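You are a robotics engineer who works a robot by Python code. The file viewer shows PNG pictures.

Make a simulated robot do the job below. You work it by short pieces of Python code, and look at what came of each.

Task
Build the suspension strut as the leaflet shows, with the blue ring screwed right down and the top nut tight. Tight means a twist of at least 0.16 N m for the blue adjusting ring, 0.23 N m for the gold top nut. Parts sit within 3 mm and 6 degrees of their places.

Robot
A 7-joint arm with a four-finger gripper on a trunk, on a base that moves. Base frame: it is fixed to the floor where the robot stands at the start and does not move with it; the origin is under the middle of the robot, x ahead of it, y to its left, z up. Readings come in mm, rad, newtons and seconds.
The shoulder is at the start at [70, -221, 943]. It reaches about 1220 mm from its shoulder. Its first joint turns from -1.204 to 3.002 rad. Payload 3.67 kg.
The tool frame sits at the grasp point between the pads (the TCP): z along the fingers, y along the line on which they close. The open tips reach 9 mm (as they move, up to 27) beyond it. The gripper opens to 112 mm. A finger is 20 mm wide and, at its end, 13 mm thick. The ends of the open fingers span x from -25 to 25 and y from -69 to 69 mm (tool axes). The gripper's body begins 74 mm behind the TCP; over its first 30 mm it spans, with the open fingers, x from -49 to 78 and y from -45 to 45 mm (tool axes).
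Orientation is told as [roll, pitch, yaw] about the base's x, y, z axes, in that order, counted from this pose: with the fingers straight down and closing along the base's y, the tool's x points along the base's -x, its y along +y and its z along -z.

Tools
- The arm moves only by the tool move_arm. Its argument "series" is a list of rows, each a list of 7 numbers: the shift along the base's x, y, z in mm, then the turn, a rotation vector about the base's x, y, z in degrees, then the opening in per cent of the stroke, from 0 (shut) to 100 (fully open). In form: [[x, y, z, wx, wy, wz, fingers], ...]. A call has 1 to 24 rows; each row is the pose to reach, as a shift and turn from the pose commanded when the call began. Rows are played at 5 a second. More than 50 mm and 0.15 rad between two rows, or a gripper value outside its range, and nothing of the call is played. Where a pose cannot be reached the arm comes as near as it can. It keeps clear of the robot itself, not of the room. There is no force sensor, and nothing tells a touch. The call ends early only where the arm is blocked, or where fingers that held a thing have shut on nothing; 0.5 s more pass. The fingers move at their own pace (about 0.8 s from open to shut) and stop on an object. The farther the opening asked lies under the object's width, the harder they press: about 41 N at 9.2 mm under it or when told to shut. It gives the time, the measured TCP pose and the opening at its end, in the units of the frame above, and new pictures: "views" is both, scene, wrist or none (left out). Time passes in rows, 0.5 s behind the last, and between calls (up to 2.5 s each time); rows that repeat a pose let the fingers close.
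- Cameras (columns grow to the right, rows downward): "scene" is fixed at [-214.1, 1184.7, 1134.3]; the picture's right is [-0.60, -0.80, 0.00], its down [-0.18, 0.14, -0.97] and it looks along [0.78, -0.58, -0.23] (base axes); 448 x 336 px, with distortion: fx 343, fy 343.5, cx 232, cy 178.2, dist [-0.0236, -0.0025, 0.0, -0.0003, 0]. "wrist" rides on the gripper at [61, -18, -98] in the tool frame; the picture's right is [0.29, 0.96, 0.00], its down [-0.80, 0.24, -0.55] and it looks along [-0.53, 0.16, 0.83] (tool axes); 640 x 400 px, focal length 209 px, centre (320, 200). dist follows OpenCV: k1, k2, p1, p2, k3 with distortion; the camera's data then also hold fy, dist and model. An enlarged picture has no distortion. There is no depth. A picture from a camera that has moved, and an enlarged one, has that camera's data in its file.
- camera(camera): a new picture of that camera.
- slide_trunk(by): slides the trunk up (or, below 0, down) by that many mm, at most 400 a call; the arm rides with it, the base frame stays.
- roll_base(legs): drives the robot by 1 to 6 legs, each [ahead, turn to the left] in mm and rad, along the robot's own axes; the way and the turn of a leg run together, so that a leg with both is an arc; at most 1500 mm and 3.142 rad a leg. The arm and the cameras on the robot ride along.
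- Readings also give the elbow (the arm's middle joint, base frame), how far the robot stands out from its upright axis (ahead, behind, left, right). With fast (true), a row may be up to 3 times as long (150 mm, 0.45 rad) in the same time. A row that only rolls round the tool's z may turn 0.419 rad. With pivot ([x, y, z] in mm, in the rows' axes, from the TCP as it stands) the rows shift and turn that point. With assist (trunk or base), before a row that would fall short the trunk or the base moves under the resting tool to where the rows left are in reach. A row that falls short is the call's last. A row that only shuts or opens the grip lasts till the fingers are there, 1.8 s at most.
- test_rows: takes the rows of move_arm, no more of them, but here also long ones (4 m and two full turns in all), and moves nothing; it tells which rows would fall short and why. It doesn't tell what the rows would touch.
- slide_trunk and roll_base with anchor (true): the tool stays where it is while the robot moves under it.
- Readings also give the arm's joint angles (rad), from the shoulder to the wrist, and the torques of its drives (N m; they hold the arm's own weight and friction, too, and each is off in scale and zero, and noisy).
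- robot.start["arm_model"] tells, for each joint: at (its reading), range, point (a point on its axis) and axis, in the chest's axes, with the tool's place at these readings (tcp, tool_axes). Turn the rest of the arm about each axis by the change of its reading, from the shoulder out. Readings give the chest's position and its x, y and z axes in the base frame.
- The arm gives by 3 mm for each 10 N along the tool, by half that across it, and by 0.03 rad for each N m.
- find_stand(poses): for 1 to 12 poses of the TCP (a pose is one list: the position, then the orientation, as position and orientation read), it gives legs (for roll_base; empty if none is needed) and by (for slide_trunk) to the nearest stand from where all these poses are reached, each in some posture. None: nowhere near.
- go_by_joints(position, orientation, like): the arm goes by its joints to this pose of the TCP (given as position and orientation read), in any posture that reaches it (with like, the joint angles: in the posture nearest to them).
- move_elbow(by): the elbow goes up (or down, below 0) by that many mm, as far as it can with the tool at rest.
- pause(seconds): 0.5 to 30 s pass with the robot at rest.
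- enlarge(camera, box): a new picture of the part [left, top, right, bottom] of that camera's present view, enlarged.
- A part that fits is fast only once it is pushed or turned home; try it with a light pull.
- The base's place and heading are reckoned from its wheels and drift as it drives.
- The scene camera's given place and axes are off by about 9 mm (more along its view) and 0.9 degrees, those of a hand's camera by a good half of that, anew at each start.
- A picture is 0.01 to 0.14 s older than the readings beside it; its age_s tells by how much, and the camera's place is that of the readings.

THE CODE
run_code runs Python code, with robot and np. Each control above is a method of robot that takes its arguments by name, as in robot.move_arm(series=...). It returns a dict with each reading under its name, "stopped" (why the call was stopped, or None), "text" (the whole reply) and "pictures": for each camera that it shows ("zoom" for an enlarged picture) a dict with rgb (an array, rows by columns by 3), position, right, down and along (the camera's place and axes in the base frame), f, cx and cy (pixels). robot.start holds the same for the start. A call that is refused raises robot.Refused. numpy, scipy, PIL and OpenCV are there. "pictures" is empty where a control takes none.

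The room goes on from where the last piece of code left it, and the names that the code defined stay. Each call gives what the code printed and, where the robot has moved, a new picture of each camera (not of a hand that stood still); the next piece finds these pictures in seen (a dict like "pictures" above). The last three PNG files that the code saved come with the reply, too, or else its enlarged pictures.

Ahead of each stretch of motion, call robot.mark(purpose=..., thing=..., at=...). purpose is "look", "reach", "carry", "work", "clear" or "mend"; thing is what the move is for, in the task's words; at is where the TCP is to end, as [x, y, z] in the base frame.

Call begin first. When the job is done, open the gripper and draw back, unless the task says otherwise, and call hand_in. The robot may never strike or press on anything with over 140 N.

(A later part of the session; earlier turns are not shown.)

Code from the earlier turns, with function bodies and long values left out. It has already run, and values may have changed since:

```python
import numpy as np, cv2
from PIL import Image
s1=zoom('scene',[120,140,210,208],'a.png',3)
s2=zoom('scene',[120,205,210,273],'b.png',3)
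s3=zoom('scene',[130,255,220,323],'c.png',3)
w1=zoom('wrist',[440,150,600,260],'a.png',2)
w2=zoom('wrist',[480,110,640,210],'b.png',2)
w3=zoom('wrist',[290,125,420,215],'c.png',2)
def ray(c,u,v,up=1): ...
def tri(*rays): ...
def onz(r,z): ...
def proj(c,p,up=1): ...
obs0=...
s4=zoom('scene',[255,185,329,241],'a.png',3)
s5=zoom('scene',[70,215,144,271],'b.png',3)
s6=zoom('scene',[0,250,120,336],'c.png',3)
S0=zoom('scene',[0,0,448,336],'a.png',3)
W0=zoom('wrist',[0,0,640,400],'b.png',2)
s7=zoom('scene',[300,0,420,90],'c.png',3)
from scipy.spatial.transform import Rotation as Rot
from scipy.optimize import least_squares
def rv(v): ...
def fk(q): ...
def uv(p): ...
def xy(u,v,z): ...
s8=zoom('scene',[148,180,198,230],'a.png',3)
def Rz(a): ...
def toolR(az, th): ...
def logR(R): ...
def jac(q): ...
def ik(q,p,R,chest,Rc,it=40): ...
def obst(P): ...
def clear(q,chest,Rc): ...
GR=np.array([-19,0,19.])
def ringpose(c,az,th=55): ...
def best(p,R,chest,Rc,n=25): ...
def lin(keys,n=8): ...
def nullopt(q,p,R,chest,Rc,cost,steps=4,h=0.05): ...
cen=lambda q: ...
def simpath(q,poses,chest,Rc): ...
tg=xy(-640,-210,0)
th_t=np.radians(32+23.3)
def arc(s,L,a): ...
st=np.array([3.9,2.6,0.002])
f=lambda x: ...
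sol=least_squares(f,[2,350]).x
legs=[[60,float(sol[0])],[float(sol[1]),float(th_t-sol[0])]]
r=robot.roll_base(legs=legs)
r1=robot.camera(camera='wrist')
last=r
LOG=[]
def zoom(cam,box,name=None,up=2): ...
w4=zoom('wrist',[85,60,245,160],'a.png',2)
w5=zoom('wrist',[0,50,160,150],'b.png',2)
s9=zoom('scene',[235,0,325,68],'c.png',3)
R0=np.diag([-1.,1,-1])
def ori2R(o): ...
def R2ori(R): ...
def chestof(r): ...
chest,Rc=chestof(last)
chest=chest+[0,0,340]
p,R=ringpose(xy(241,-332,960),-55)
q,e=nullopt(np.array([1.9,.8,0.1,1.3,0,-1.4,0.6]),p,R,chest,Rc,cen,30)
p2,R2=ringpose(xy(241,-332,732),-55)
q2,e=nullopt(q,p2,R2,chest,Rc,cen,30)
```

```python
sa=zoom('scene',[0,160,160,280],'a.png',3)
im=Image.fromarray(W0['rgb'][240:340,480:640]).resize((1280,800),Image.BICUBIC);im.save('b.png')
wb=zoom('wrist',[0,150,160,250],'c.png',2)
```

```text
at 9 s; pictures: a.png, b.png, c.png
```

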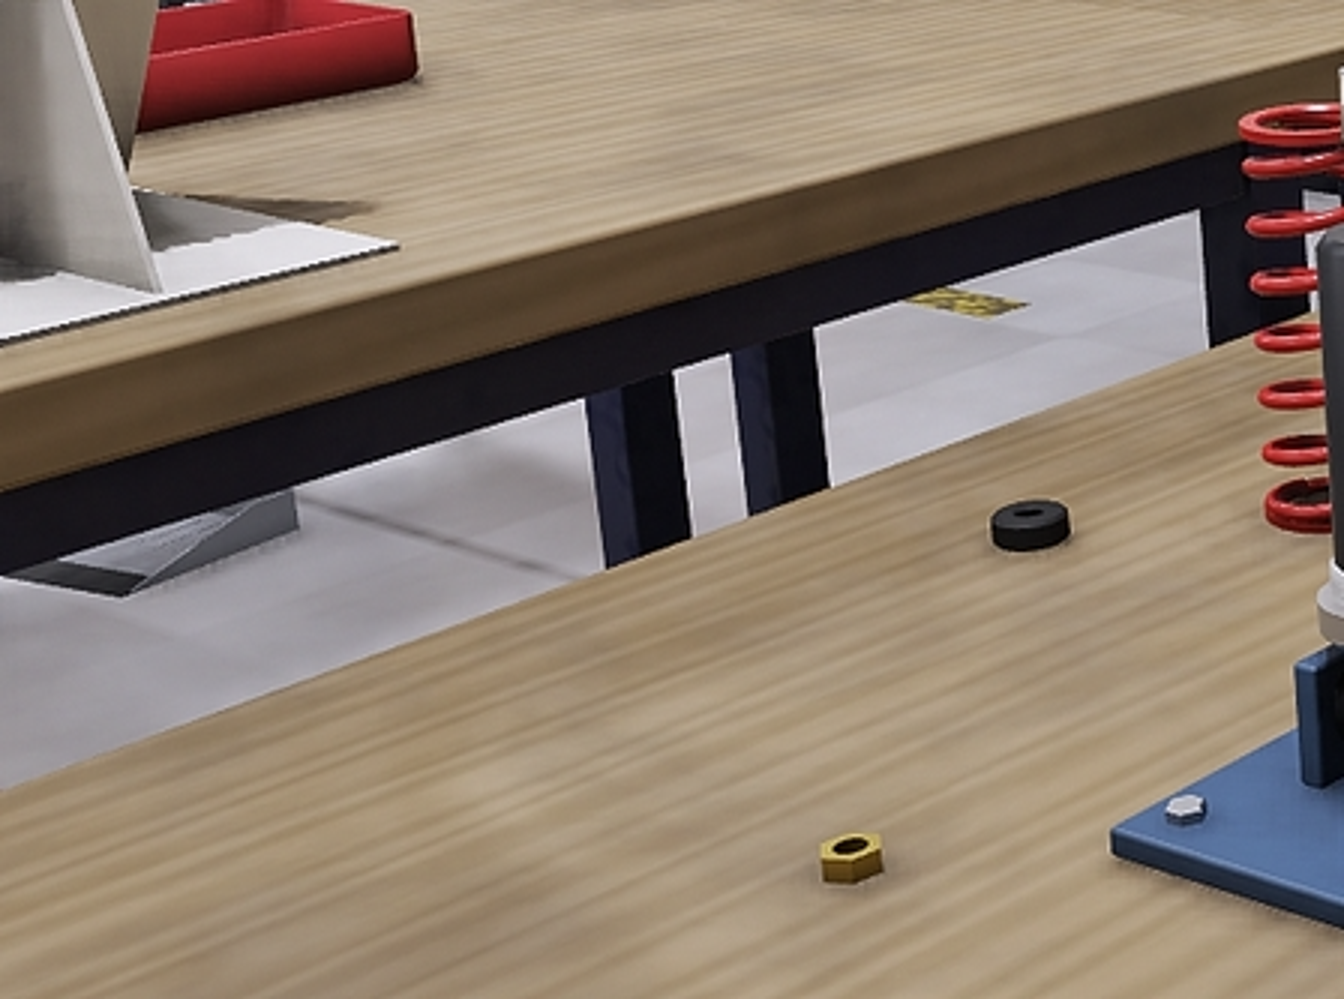

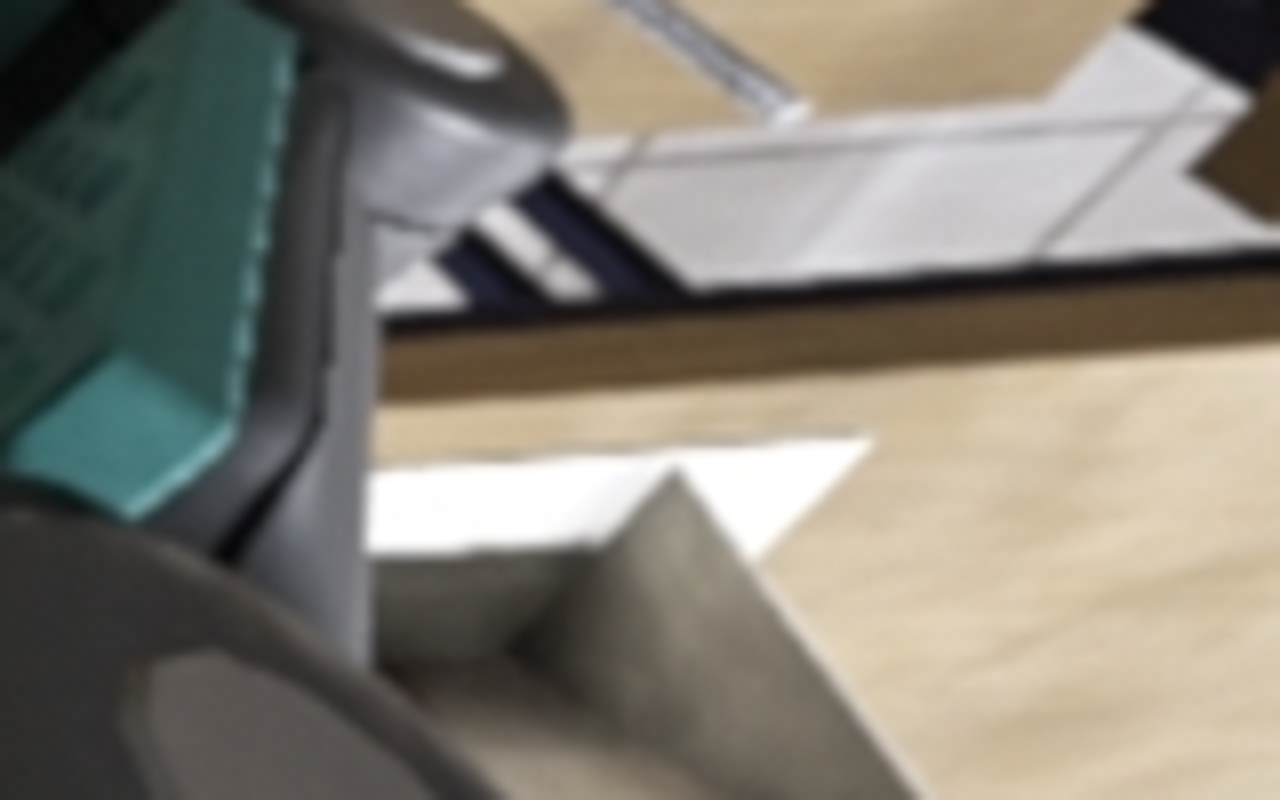

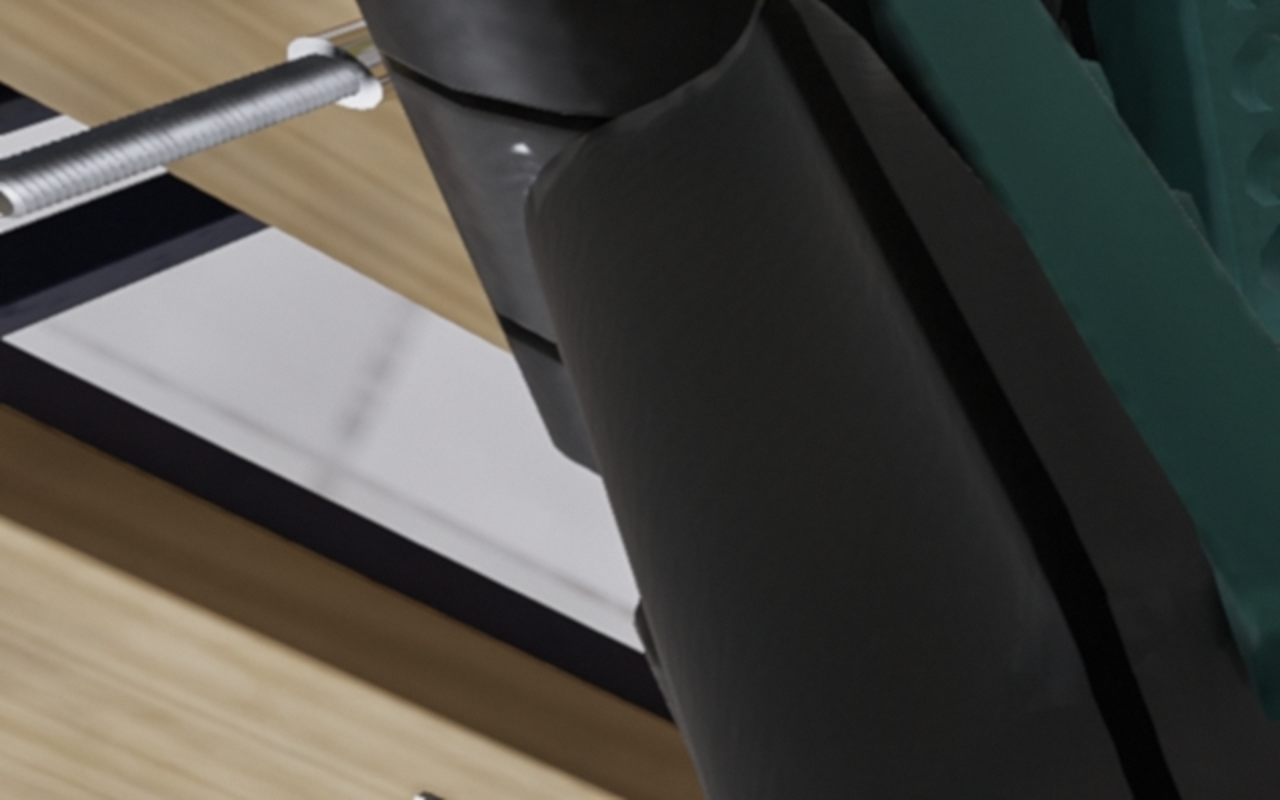

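```python
for z in (820,835,850,865):
    print(z,uv(onz(ray(sa,0,392,3),z)),uv(onz(ray(sa,1330,55,3),z)),uv(onz(ray(W0,480+400/8,240+402/8),z)),uv(onz(ray(wb,0,515,2),z)))
```

```text
820 [526.29 139.47 820.  ] [ 534.7  -572.88  820.  ] [459.78 258.48 820.  ] [ 514.26 -148.61  820.  ]
835 [474.64 162.93 835.  ] [ 482.65 -515.42  835.  ] [433.87 235.82 835.  ] [ 485.14 -137.82  835.  ]
850 [422.99 186.39 850.  ] [ 430.6  -457.96  850.  ] [407.97 213.16 850.  ] [ 456.02 -127.02  850.  ]
865 [371.34 209.85 865.  ] [ 378.55 -400.5   865.  ] [382.06 190.5  865.  ] [ 426.9  -116.22  865.  ]
at 9 s; pictures: none, as the robot has not moved
```

```python
O=np.array([569,822,0.])
def upd(r,show=True):
    global last
    last=r;LOG.append({k:v for k,v in r.items() if k not in('pictures','text')})
    if show:
        print('t',r['t'],'stopped',r['stopped'],'pos',r['position'],'ori',r['orientation'],'grip',r['grip_width'])
        print(' q',r['joint angles'],'tau',r['joint torques'],'elbow',uv(r['elbow']),'chest',r['chest position'])
    return r
upd(robot.slide_trunk(by=350))
chest,Rc=chestof(last)
p,R=ringpose(xy(90,-90,1110),-62)
q,e=nullopt(np.array([1.9,.8,0.1,1.3,0,-1.4,0.6]),p,R,chest,Rc,cen,30);print(q,e,clear(q,chest,Rc),p,R2ori(R))
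r=robot.go_by_joints(position=p.tolist(),orientation=R2ori(R).tolist(),like=q.tolist());upd(r);print(r['text'])
```

```text
t 13.6 stopped None pos [95.6, 899.2, 1557.5] ori [0.0, 0.0, 0.949] grip 111.9
 q [2.286, 0.028, 1.803, 1.501, 2.292, 1.81, -1.492] tau [36.45, 11.64, 16.77, -12.48, 0.02, -0.15, 0.07] elbow [-157.91 -132.55 1639.6 ] chest [47.4, 382.4, 1293.5]
[ 2.05  1.21  0.91  1.84 -0.48 -0.93  1.74] 8.611142876869378e-08 [180.67 248.14 248.64 435.85 441.94] [ 690.9   772.02 1136.46] [-0.    0.96 -0.68]
t 20.3 stopped None pos [692.1, 773.4, 1136.4] ori [0.0, 0.961, -0.68] grip 111.9
 q [2.039, 1.216, 0.935, 1.847, -0.496, -0.932, 1.751] tau [34.32, -13.29, 21.68, -3.41, 1.01, 0.08, 0.16] elbow [ -64.29 -656.94 1365.8 ] chest [49.8, 382.7, 1294.1]
t: 20.3
position: [692.1, 773.4, 1136.4]
orientation: [0.0, 0.961, -0.68]
grip_width: 111.9
joint angles: [2.039, 1.216, 0.935, 1.847, -0.496, -0.932, 1.751]
joint torques: [34.32, -13.29, 21.68, -3.41, 1.01, 0.08, 0.16]
elbow: [769.8, 193.2, 1365.8]
trunk travel left (down, up): [-741.0, 99.0]
robot x, y, heading: [43.8, 382.5, 0.949]
stands out: [768.0, 280.0, 300.0, 790.0]
chest position: [49.8, 382.7, 1294.1]
chest axes: [[0.5818, 0.8133, -0.0003], [-0.8133, 0.5818, 0.0007], [0.0007, -0.0002, 1.0]]
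at 20 s; pictures: scene, wrist
```

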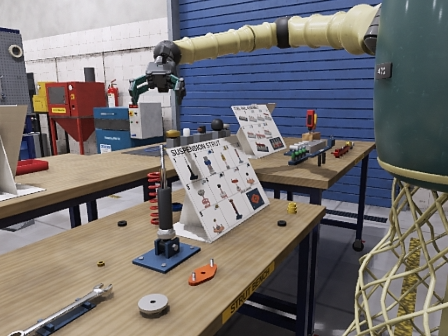

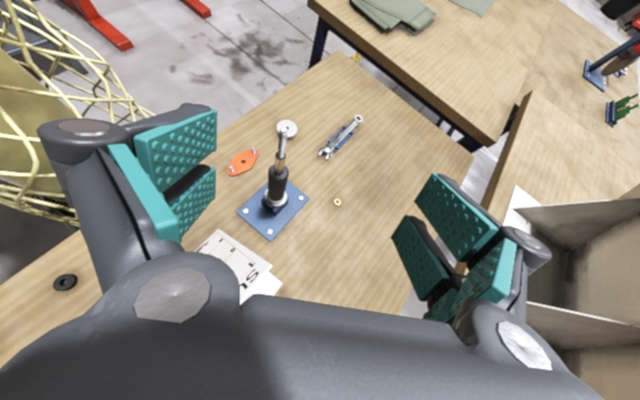

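```python
w6=zoom('wrist',[205,112,325,187],'a.png',2)
w7=zoom('wrist',[230,170,350,245],'b.png',2)
s10=zoom('scene',[115,50,195,110],'c.png',3)
w8=zoom('wrist',[20,250,126,316],None,2)
```

```text
at 20 s; pictures: a.png, b.png, c.png
```

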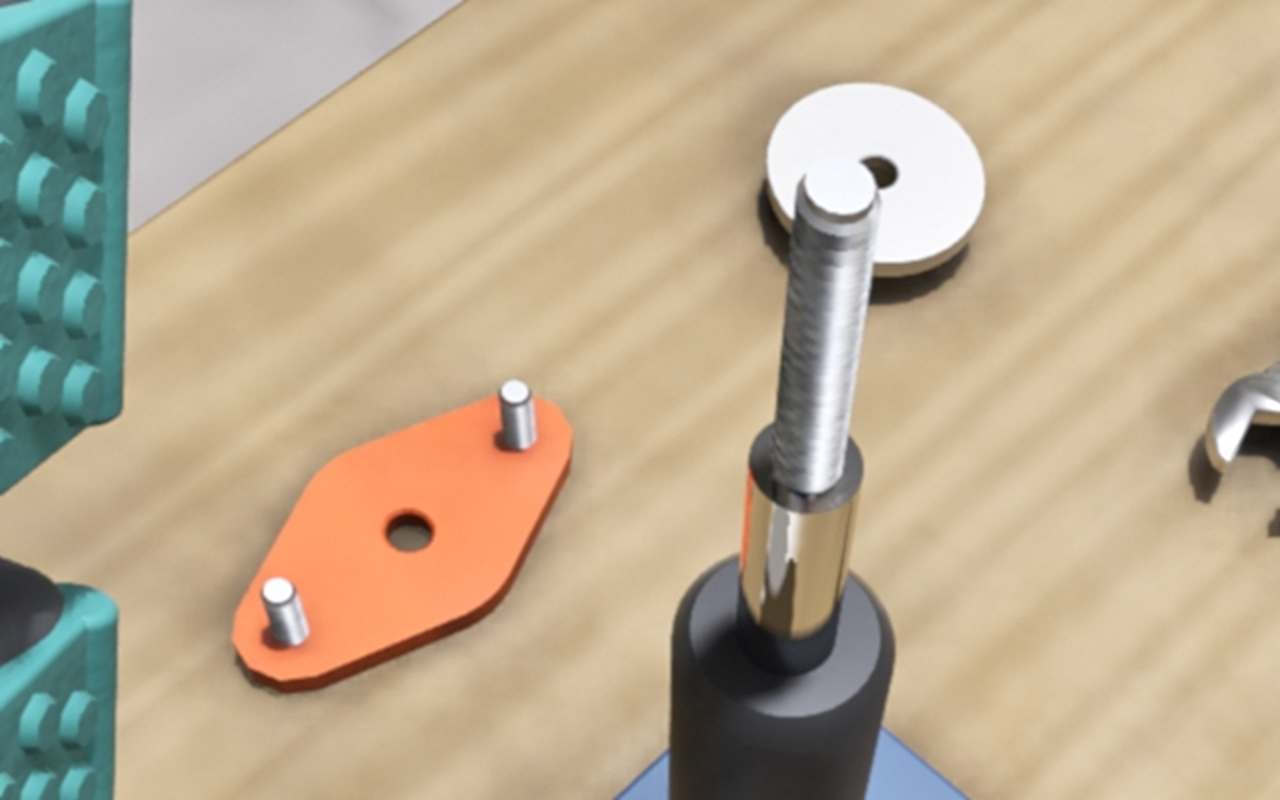

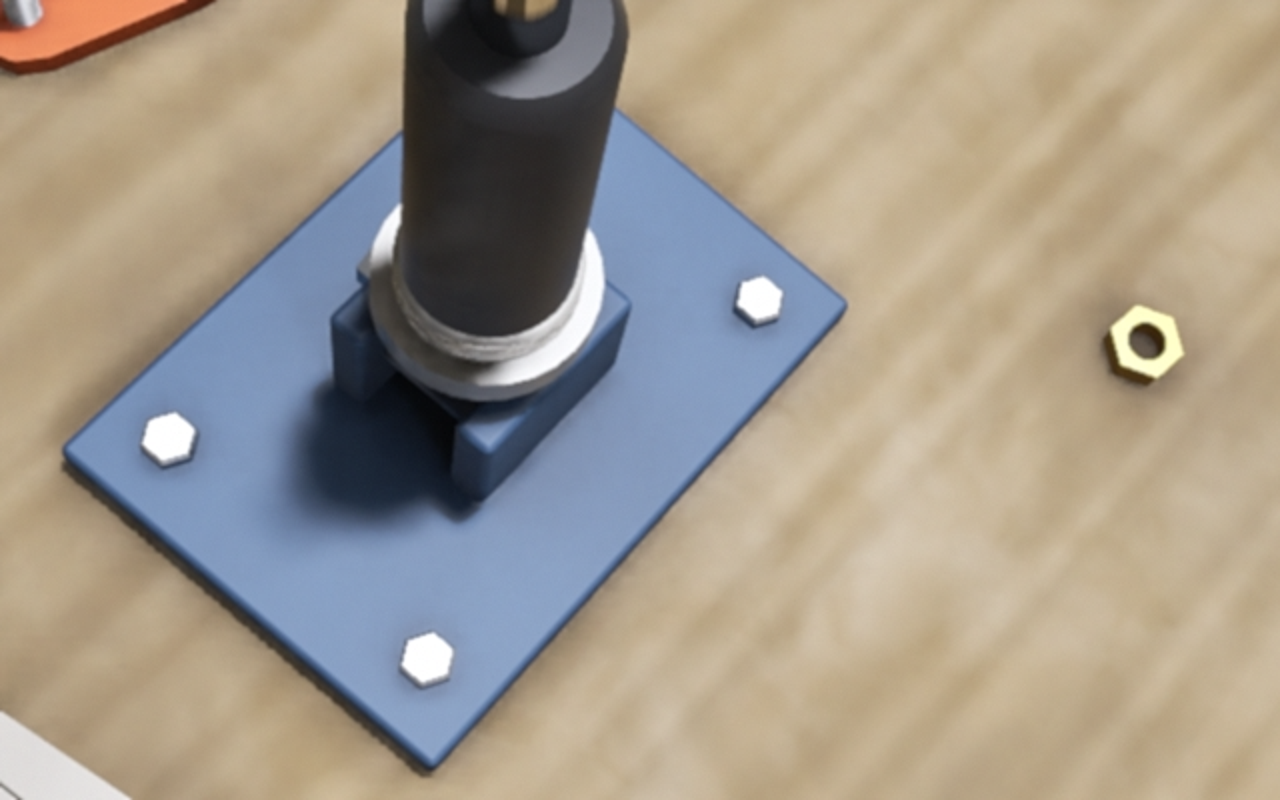

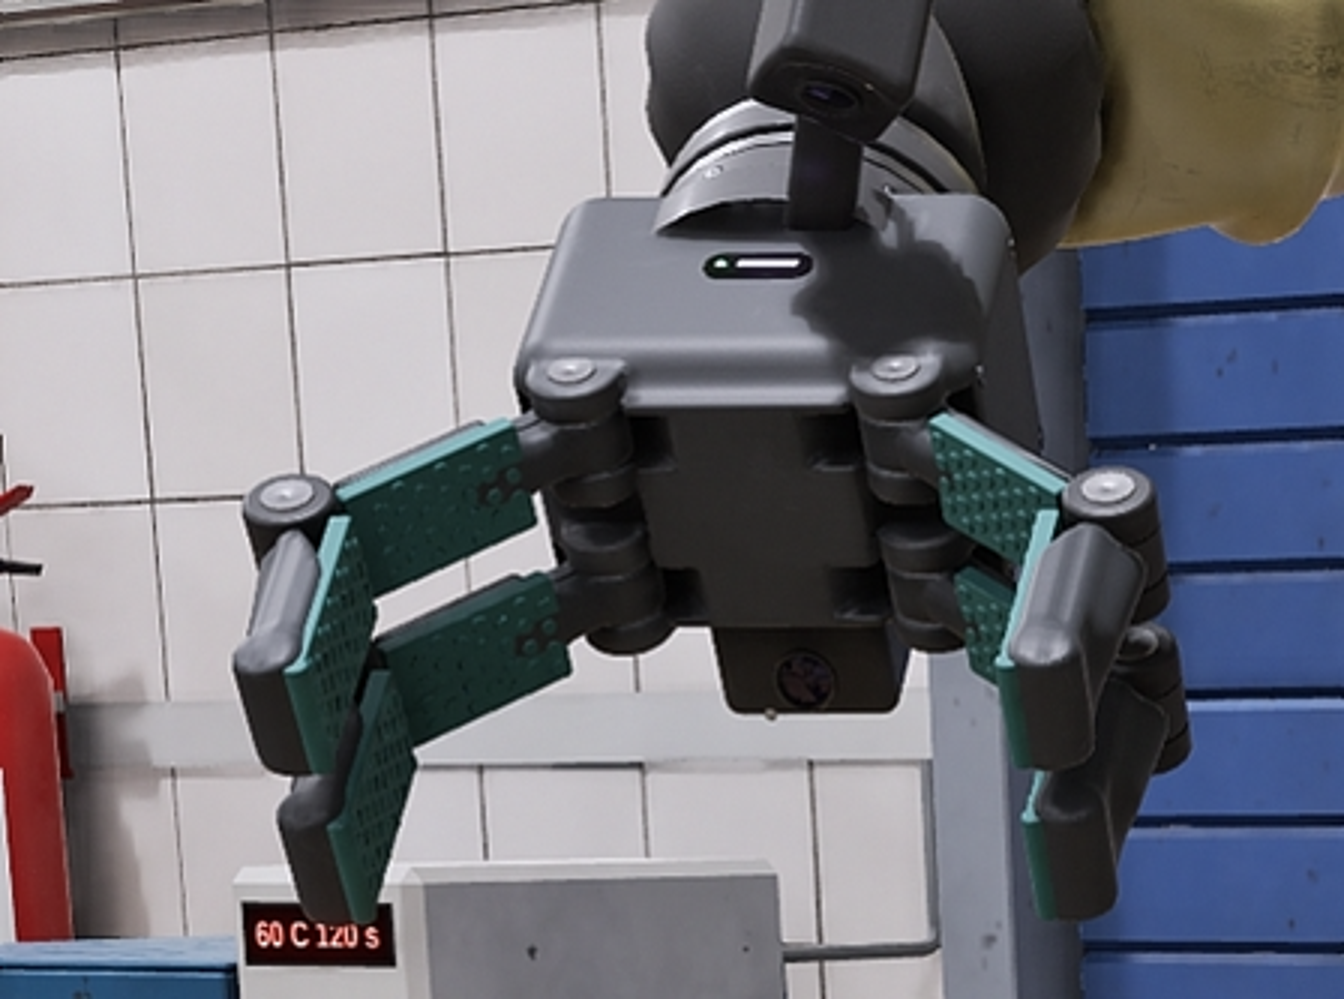

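```python
def camR(c): 
    M=np.column_stack([c['right'],c['down'],c['along']]);u_,_,vt=np.linalg.svd(M);return u_@vt
for c in (s1,s2,s3,s4,s5,s6,s7,s8,S0): c.update(cam='scene',t=0.0,up=3,tcp=np.array(robot.start['position']),ori=np.zeros(3),grip=111.9)
for c in (w1,w2,w3,W0): c.update(cam='wrist',t=0.0,up=2,tcp=np.array(robot.start['position']),ori=np.zeros(3),grip=111.9)
np.set_printoptions(precision=4)
for c in (w1,w2,w4,w5,w6,w7):
    R=ori2R(c['ori']);print(R.T@(c['position']-c['tcp']),logR(R.T@camR(c)))
chest,Rc=chestof(last);pp,RR,_,_=fk(np.array(last['joint angles']));print(chest+Rc@pp,R2ori(Rc@RR))
np.set_printoptions(precision=2)
Image.fromarray(w8['rgb']).resize((1280,800),Image.BICUBIC).save('a.png')
wf1=zoom('wrist',[30,90,270,240],'b.png',2)
wf2=zoom('wrist',[360,165,600,315],'c.png',2)
```

```text
[ 61.4 -19.5 -97.2] [-0.505  -0.3745  1.2395]
[ 61.4 -19.5 -97.2] [-0.505  -0.3745  1.2395]
[ 61.4901 -18.2298 -98.1   ] [-0.5041 -0.3732  1.2384]
[ 61.4901 -18.2298 -98.1   ] [-0.5041 -0.3732  1.2384]
[ 61.9528 -19.6698 -99.5516] [-0.504  -0.3758  1.2388]
[ 61.9528 -19.6698 -99.5516] [-0.504  -0.3758  1.2388]
[ 692.261   771.7725 1136.8183] [-0.0011  0.9595 -0.6791]
at 20 s; pictures: a.png, b.png, c.png
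```

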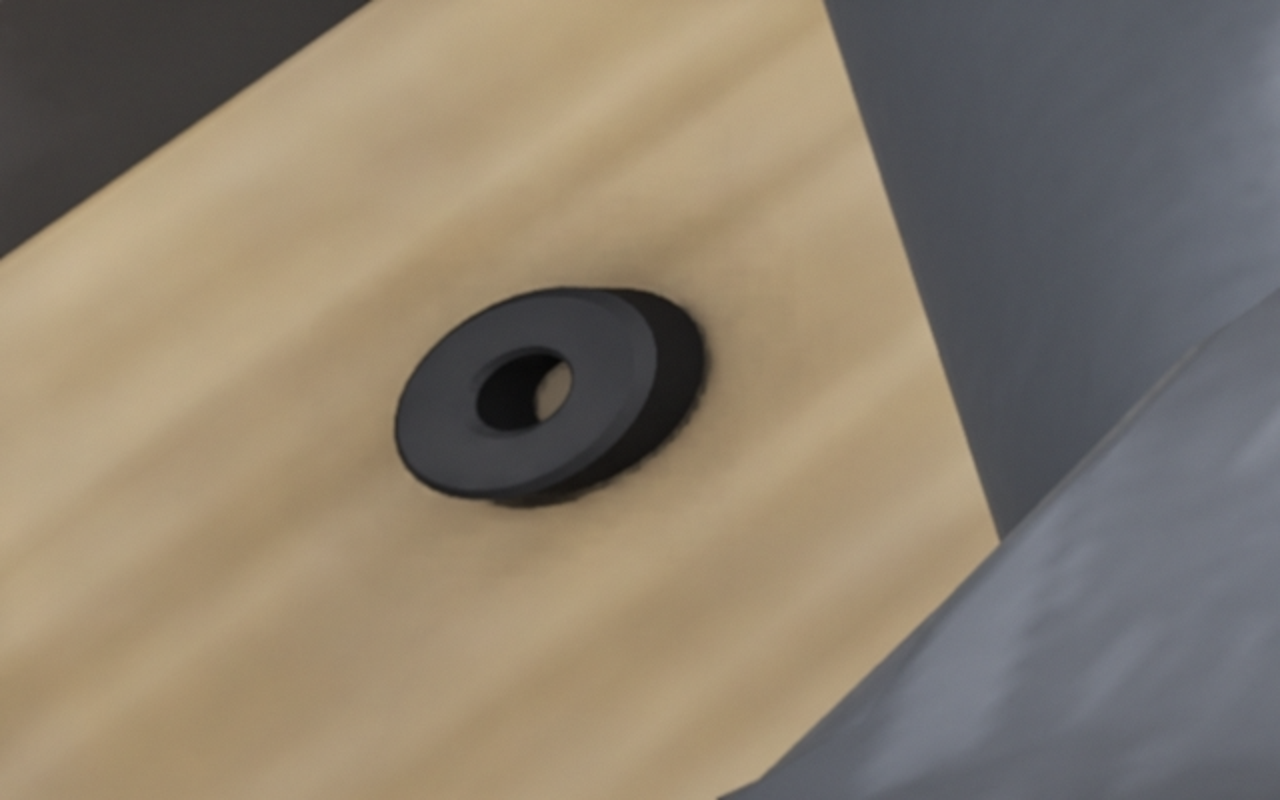

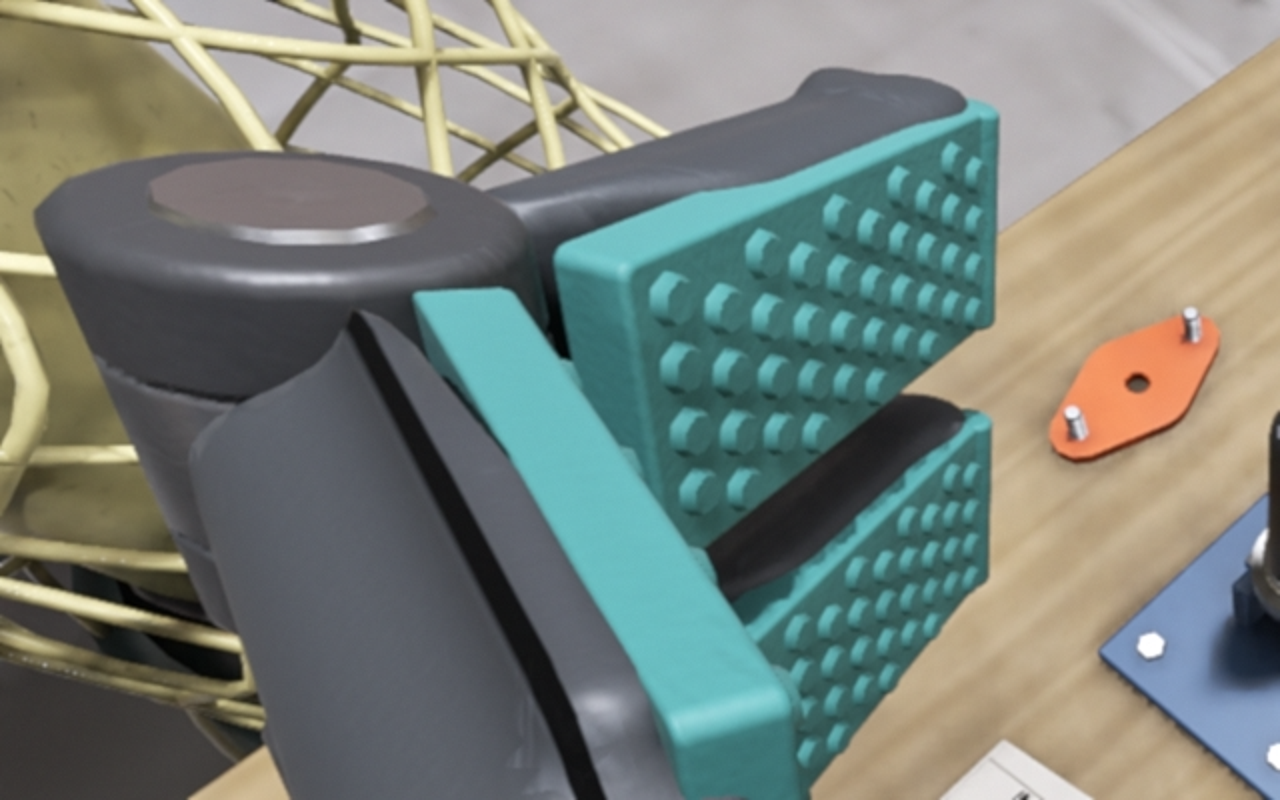

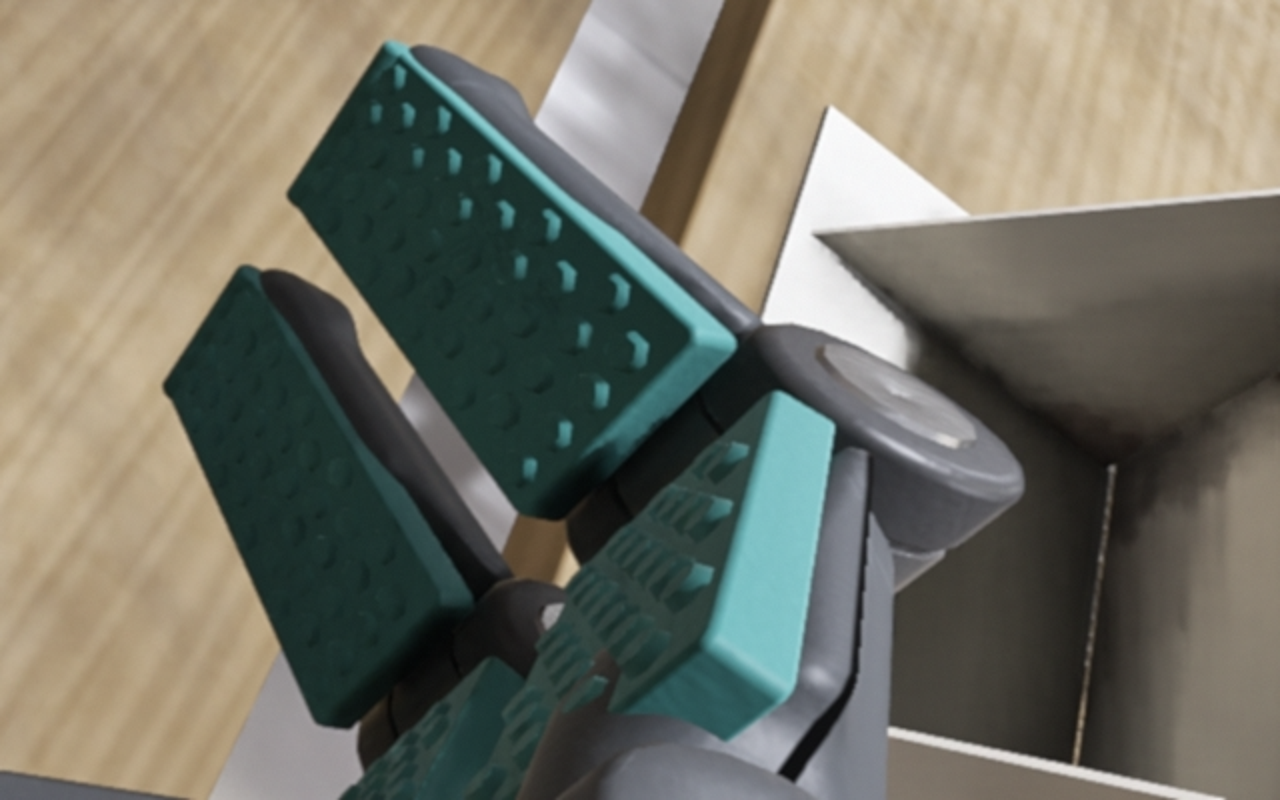

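```python
CM_t=np.array([61.3,-18.4,-98.0]);CM_R=rv([-0.5044,-0.3745,1.2389])
SC_p=np.array(s1['position'],float);SC_R=camR(s1)
OBS=[]
def ob(c,sig=1.5,**kw):
    for k,(u,v) in kw.items(): OBS.append((c,k,u,v,sig))
ob(s1,rodtop=(621,64),shoulder=(640,415),bodytop=(657,705))
ob(s2,boltFR=(1072,613),boltFL=(657,869),boltBL=(324,770))
ob(s3,seat=(351,687),mount=(1087,260),studL=(948,250),studR=(1210,51),boltFL=(513,139),boltBL=(181,39))
ob(s4,yellow=(677,331),bushA=(489,654));ob(s5,bushB=(945,124),nut=(561,842),boltBL=(1283,752))
ob(w1,rodtop=(1066,757),shoulder=(864,605),boltFR=(255,179),boltFL=(544,149))
ob(w2,seat=(743,203),mount=(238,220),studL=(403,222),studR=(165,253),boltFL=(214,484))
ob(w3,yellow=(302,268),bushA=(733,143))
ob(w4,boltFR=(277,291),seat=(1150,705),mount=(744,296),studR=(577,199),boltBR=(181,465))
ob(wb,3,shoulder=(336,72))
ob(w6,rodtop=(839,186),shoulder=(806,465),bodytop=(786,629),mount=(410,530),studL=(515,391),studR=(278,590),seat=(877,172))
ob(w7,boltFR=(168,437),boltBR=(427,658),boltBL=(759,299),nut=(1146,341))
ob(w8,bushA=(524,388))
# tool-fixed points: name '#group:sx:sy'
def obt(c,sig,**kw):
    for k,(u,v) in kw.items(): OBS.append((c,'#'+k,u,v,sig))
obt(s10,2,base_p=(571,369),base_m=(896,366),knu_p=(286,492),knu_m=(1108,487))
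obt(s7,2,base_p=(510,477),base_m=(633,496),knu_p=(405,611),knu_m=(707,648))
obt(W0,4,base_m=(347,588),base_p=(1045,688))
obt(wf1,4,knu_m=(292,190),t1_m=(996,108),t2_m=(992,324),t3_m=(989,417),t4_m=(987,580),heel_m=(630,265))
obt(wf2,4,knu_p=(897,390),t1_p=(386,42),t2_p=(288,195),t3_p=(241,267),t4_p=(164,386),heel_p=(695,338))
obt(s10,4,t1_p=(305,667),t2_p=(326,770),t3_p=(340,826),t4_p=(372,920),t1_m=(998,664),t2_m=(1015,765),t3_m=(1023,820),t4_m=(1040,918))
obt(s9,8,t4_m=(243,655),t3_m=(470,655),t2_m=(577,655),t1_m=(804,655),heel_m=(812,103))
TG0={'base':[30,24,-78],'knu':[29,63,-44],'heel':[24,57,-36],'tip':[24.3,4.7,56,8]}
def toolpt(name,TG):
    g,s=name[1:].split('_');sy=1 if s=='p' else -1
    if g[0]=='t':
        a,b,y,z=TG['tip'];return np.array([[a,b,-b,-a][int(g[1])-1],sy*y,z])
    v=TG[g];return np.array([v[0],sy*v[1],v[2]])
WP={};POSE={};CAL={'s':np.zeros(6),'w':np.zeros(6),'b':np.array([22.,-3,0])};TG={k:np.array(v,float) for k,v in TG0.items()}
WCAM={}
def posemeas(t):
    cs=[o[0] for o in OBS if o[0]['t']==t]
    P=[cs[0]['tcp']];Rs=[ori2R(cs[0]['ori'])]
    w=[c for c in cs if c['cam']=='wrist'] or ([WCAM[t]] if t in WCAM else [])
    if w:
        R=camR(w[0])@CM_R.T;Rs.append(R);P.append(w[0]['position']-R@CM_t)
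    return np.mean(P,0),Rot.from_matrix(np.array(Rs)).mean().as_matrix(),len(P)
def BA(show=True):
    global POSE
    names=sorted({o[1] for o in OBS if o[1][0]!='#'})
    ts=sorted({o[0]['t'] for o in OBS if o[0]['cam']=='wrist' or o[1][0]=='#'})
    PM={t:posemeas(t) for t in ts}
    for n in names:
        if n not in WP:
            rs=[ray(o[0],o[2],o[3],o[0]['up']) for o in OBS if o[1]==n]
            WP[n]=tri(*rs)[0] if len({tuple(r[0]) for r in rs})>1 else onz(rs[0],732)
    gk=list(TG)
    x0=np.concatenate([CAL['s'],CAL['w'],CAL['b']]+[TG[k] for k in gk]+[WP[n] for n in names]+[np.zeros(6*len(ts))])
    def un(x):
        i=15;tg={}
        for k in gk: tg[k]=x[i:i+len(TG[k])];i+=len(TG[k])
        wp={n:x[i+3*j:i+3*j+3] for j,n in enumerate(names)};i+=3*len(names)
        d=x[i:].reshape(-1,6);ps={}
        for t,dd in zip(ts,d):
            p,R,n=PM[t];p=p+dd[:3];R=rv(dd[3:]/1000)@R
            if t==0: Rb=rv([0,0,x[14]/1000]);p=Rb@(p-[449,262,0])+[449+x[12],262+x[13],0];R=Rb@R
            ps[t]=(p,R)
        return tg,wp,ps,d
    def res(x):
        tg,wp,ps,d=un(x);out=[]
        sp=SC_p+x[:3];sR=rv(x[3:6]/1000)@SC_R;mt=CM_t+x[6:9];mR=rv(x[9:12]/1000)@CM_R
        for c,n,u,v,sig in OBS:
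            P=wp[n] if n[0]!='#' else ps[c['t']][0]+ps[c['t']][1]@toolpt(n,tg)
            if c['cam']=='scene': q=sR.T@(P-sp)
            else: p,R=ps[c['t']];q=(R@mR).T@(P-p-R@mt)
            out+=[((c['cx']+c['f']*q[0]/q[2])*c['up']-u)/sig,((c['cy']+c['f']*q[1]/q[2])*c['up']-v)/sig]
        pr=[x[:3]/25,x[3:6]/25,x[6:9]/4,x[9:12]/8,x[12:15]/[30,30,30],[(tg['tip'][2]-56)/0.5,(tg['tip'][3]-8)/0.7]]
        for t,dd in zip(ts,d): pr.append(dd/np.r_[[.8]*3,[1.2]*3]*np.sqrt(PM[t][2]))
        for n in names: pr.append((wp[n]-WP[n])/300)
        zs=[wp[n][2] for n in names if n.startswith('bolt')];pr.append((zs-np.mean(zs))/0.1)
        pr.append((wp['rodtop'][:2]-wp['shoulder'][:2])/0.3);pr.append((wp['rodtop'][:2]-wp['bodytop'][:2])/0.5)
        pr.append([(wp['bushA'][2]-wp['bushB'][2])/0.2])
        return np.concatenate([out]+pr)
    s=least_squares(res,x0,loss='soft_l1',f_scale=2.0,x_scale='jac');x=s.x
    tg,wp,POSE,d=un(x);TG.update(tg);WP.update(wp);CAL.update(s=x[:6],w=x[6:12],b=x[12:15])
    if show:
        sd=np.sqrt(np.diag(np.linalg.inv(s.jac.T@s.jac)));i=15+sum(len(TG[k]) for k in gk)
        print(CAL,'sd',sd[:15]);print(TG)
        for j,n in enumerate(names): print(n,WP[n],sd[i+3*j:i+3*j+3],uv(WP[n]))
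        r=res(x)[:2*len(OBS)].reshape(-1,2);print('rms',np.sqrt((r**2).mean()),[(o[0]['cam'],o[0]['t'],o[1],rr) for o,rr in zip(OBS,r) if np.abs(rr).max()>2.5]);print('pose corr',np.abs(d).max(0))
def cal(c,pose=None):
    c=dict(c)
    if c['cam']=='scene': p=SC_p+CAL['s'][:3];R=rv(CAL['s'][3:]/1000)@SC_R
    else:
        tp,tR=pose if pose is not None else toolpose(c)
        p=tp+tR@(CM_t+CAL['w'][:3]);R=tR@rv(CAL['w'][3:]/1000)@CM_R
    c.update(position=p,right=R[:,0],down=R[:,1],along=R[:,2]);return c
def toolpose(c):
    if c['t'] in POSE: return POSE[c['t']]
    R=camR(c)@CM_R.T
    return (c['tcp']+c['position']-R@CM_t)/2,Rot.from_matrix(np.array([R,ori2R(c['ori'])])).mean().as_matrix()
def cray(c,u,v): return ray(cal(c),u,v,c['up'])
BA()
```

```text
{'s': array([ 13.44,   7.59,  -1.07,   8.2 ,  -1.43, -10.24]), 'w': array([-5.43,  1.21,  2.97, -5.7 ,  4.9 ,  5.74]), 'b': array([ 12.63,  -2.2 , -11.02])} sd [1.37 1.49 1.27 0.91 1.22 1.21 0.25 0.16 0.81 0.93 1.16 1.01 1.14 1.55
 1.64]
{'base': array([ 26.46,  28.18, -78.89]), 'knu': array([ 26.64,  69.21, -41.05]), 'heel': array([ 25.09,  57.36, -37.31]), 'tip': array([24.97,  5.15, 56.63,  7.78])}
bodytop [570.02 821.31 910.03] [0.68 0.62 0.77] [  0.66  -1.04 910.03]
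boltBL [583.51 889.21 734.3 ] [0.83 0.69 0.99] [ 39.91  55.99 734.3 ]
boltBR [627.88 781.73 734.31] [0.85 0.73 1.  ] [ 38.15 -60.28 734.31]
boltFL [513.52 860.02 734.3 ] [0.74 0.7  0.99] [-35.92  56.86 734.3 ]
boltFR [557.45 752.83 734.32] [0.76 0.69 0.99] [-37.97 -58.96 734.32]
bushA [546.25 417.79 731.8 ] [0.84 1.04 1.15] [-180.78 -362.24  731.8 ]
bushB [874.6  832.85 731.8 ] [2.5  0.87 1.17] [ 284.97 -110.92  731.8 ]
mount [429.16 799.9  727.65] [0.68 0.68 1.07] [-137.18   35.01  727.65]
nut [633.47 976.96 727.9 ] [0.93 0.79 0.99] [120.51 116.82 727.9 ]
rodtop [ 570.28  821.18 1020.78] [0.65 0.59 0.67] [   0.85   -1.26 1020.78]
seat [377.57 951.81 737.54] [0.66 0.79 1.06] [-124.47  194.95  737.54]
shoulder [570.37 821.19 960.85] [0.66 0.6  0.71] [  0.94  -1.29 960.85]
studL [414.07 834.51 747.73] [0.67 0.7  1.04] [-137.34   72.77  747.73]
studR [444.48 764.76 747.94] [0.67 0.67 1.03] [-137.     -3.32  747.94]
yellow [612.75 296.85 754.07] [1.07 1.36 1.17] [-167.54 -499.63  754.07]
rms 0.478706449320834 []
pose corr [0.09 0.01 0.36 0.36 0.42 0.23]
at 20 s; pictures: none, as the robot has not moved
```

```python
from scipy.interpolate import BSpline
O=np.array([570.3,821.2,0.])
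CMD=[p.copy(),ringpose(xy(90,-90,1110),-62)[1],100.0]
def pct(w): return float(np.clip(w/112*100,0,100))
def play(poses,views='none',test=False,show=True,**kw):
    # poses: list of (p,R,opening in per cent)
    r=None
    for i in range(0,len(poses),24):
        ch=poses[i:i+24]
        rows=[[*map(float,p-CMD[0]),*map(float,np.degrees(logR(R@CMD[1].T))),float(g)] for p,R,g in ch]
        if test: 
            print(robot.test_rows(series=rows)['text']);continue
        r=robot.move_arm(series=rows,views=views,**kw);upd(r,show and i+24>=len(poses))
        CMD[:]=[ch[-1][0].copy(),ch[-1][1].copy(),ch[-1][2]];LOG[-1]['cmd']=[CMD[0].copy(),CMD[1].copy(),CMD[2]]
        extra=set(r)-set(robot.start)
        if extra: print({k:r[k] for k in extra})
        if r['stopped']: print(r['text']);raise RuntimeError('stopped')
    return r
def spline(keys,posefn,vmax=45,wmax=0.135,rnd=0.5,ease=(2,3)):
    # keys: parameter vectors (last = opening in mm); corners are rounded, speed eases in and out
    K=np.array(keys,float);pts=[K[0]]
    for i in range(1,len(K)-1):
        rr=rnd[i-1] if hasattr(rnd,'__len__') else rnd
        a=K[i]+(K[i-1]-K[i])*rr;b=K[i]+(K[i+1]-K[i])*rr
        pts+=list(np.linspace(pts[-1],a,30)[1:])
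        pts+=[(1-t)**2*a+2*t*(1-t)*K[i]+t*t*b for t in np.linspace(0,1,30)[1:]]
    pts+=list(np.linspace(pts[-1],K[-1],30)[1:]);pts=np.array(pts)
    ps=[posefn(k) for k in pts]
    ds=[max(np.linalg.norm(b[0]-a[0])/vmax,np.linalg.norm(logR(b[1]@a[1].T))/wmax,1e-9) for a,b in zip(ps[:-1],ps[1:])]
    s=np.r_[0,np.cumsum(ds)];n=1
    while True:
        i=np.arange(n);v=np.minimum(1,np.minimum((i+1)/ease[0],(n-i)/ease[1]))
        if v.sum()>=s[-1]:break
        n+=1
    ss=np.cumsum(v)/v.sum()*s[-1]
    ks=np.array([np.interp(ss,s,pts[:,j]) for j in range(K.shape[1])]).T
    return [(*posefn(k),pct(k[-1])) for k in ks]
fring=lambda k:ringpose(xy(*k[:3]),k[3],k[4])
def status():
    chest,Rc=chestof(last);q=np.array(last['joint angles'])
    print(' err',np.array(last['position'])-CMD[0],np.degrees(logR(ori2R(last['orientation'])@CMD[1].T)),'clear',clear(q,chest,Rc))
k0=[*uv(CMD[0]+CMD[1]@GR),-62,55,112];k1=[235,-328,890,-62,55,90]
P=spline([k0,[235,-328,1080,-62,55,100],k1],fring);print(len(P))
play(P,test=True)
play(P);status()
```

```text
12
every row is in reach
t 23.2 stopped None pos [917.4, 609.6, 917.3] ori [0.003, 0.963, -0.67] grip 90.8
 q [1.695, 1.239, 0.869, 1.3, -0.312, -1.236, 1.126] tau [34.05, -4.42, 18.4, -4.28, 1.14, -0.86, 0.14] elbow [ -59.64 -661.56 1294.  ] chest [60.8, 374.0, 1294.6]
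{"joints allow a turn about the tool's z of": [2.618, -4.189]}
 err [-2.12 -0.39  0.84] [0.19 0.08 0.17] clear [113.2  460.67 188.94 201.89 221.98]
at 23 s; pictures: scene, wrist
```

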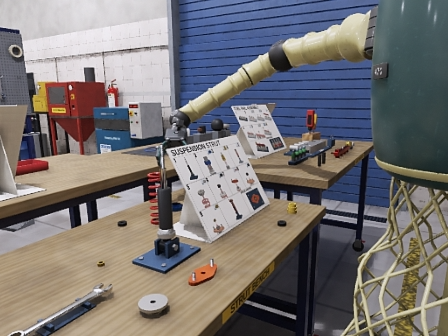

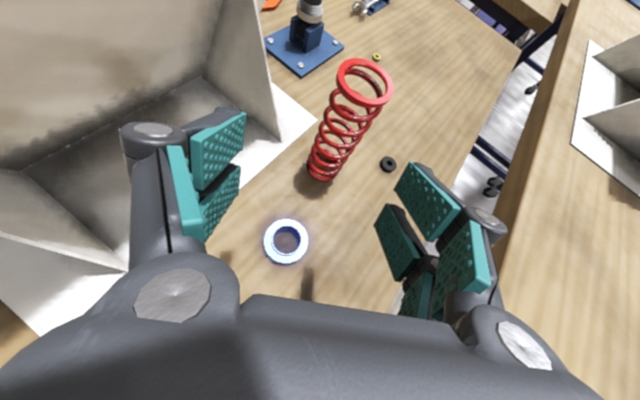

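```python
print(last['text'])
w9=zoom('wrist',[233,208,339,274],'a.png',2)
w10=zoom('wrist',[255,20,405,114],'b.png',2)
w11=zoom('wrist',[295,125,415,200],'c.png',2)
print(toolpose(w9)[0]-CMD[0])
```

```text
t: 23.2
position: [917.4, 609.6, 917.3]
orientation: [0.003, 0.963, -0.67]
grip_width: 90.8
joint angles: [1.695, 1.239, 0.869, 1.3, -0.312, -1.236, 1.126]
joint torques: [34.05, -4.42, 18.4, -4.28, 1.14, -0.86, 0.14]
elbow: [777.2, 190.0, 1294.0]
joints allow a turn about the tool's z of: [2.618, -4.189]
trunk travel left (down, up): [-741.0, 99.0]
robot x, y, heading: [43.8, 382.5, 0.949]
stands out: [758.0, 280.0, 300.0, 824.0]
chest position: [60.8, 374.0, 1294.6]
chest axes: [[0.5818, 0.8133, -0.0004], [-0.8133, 0.5818, 0.0123], [0.0102, -0.0069, 0.9999]]
[-2.19 -0.85  0.35]
at 23 s; pictures: a.png, b.png, c.png
```

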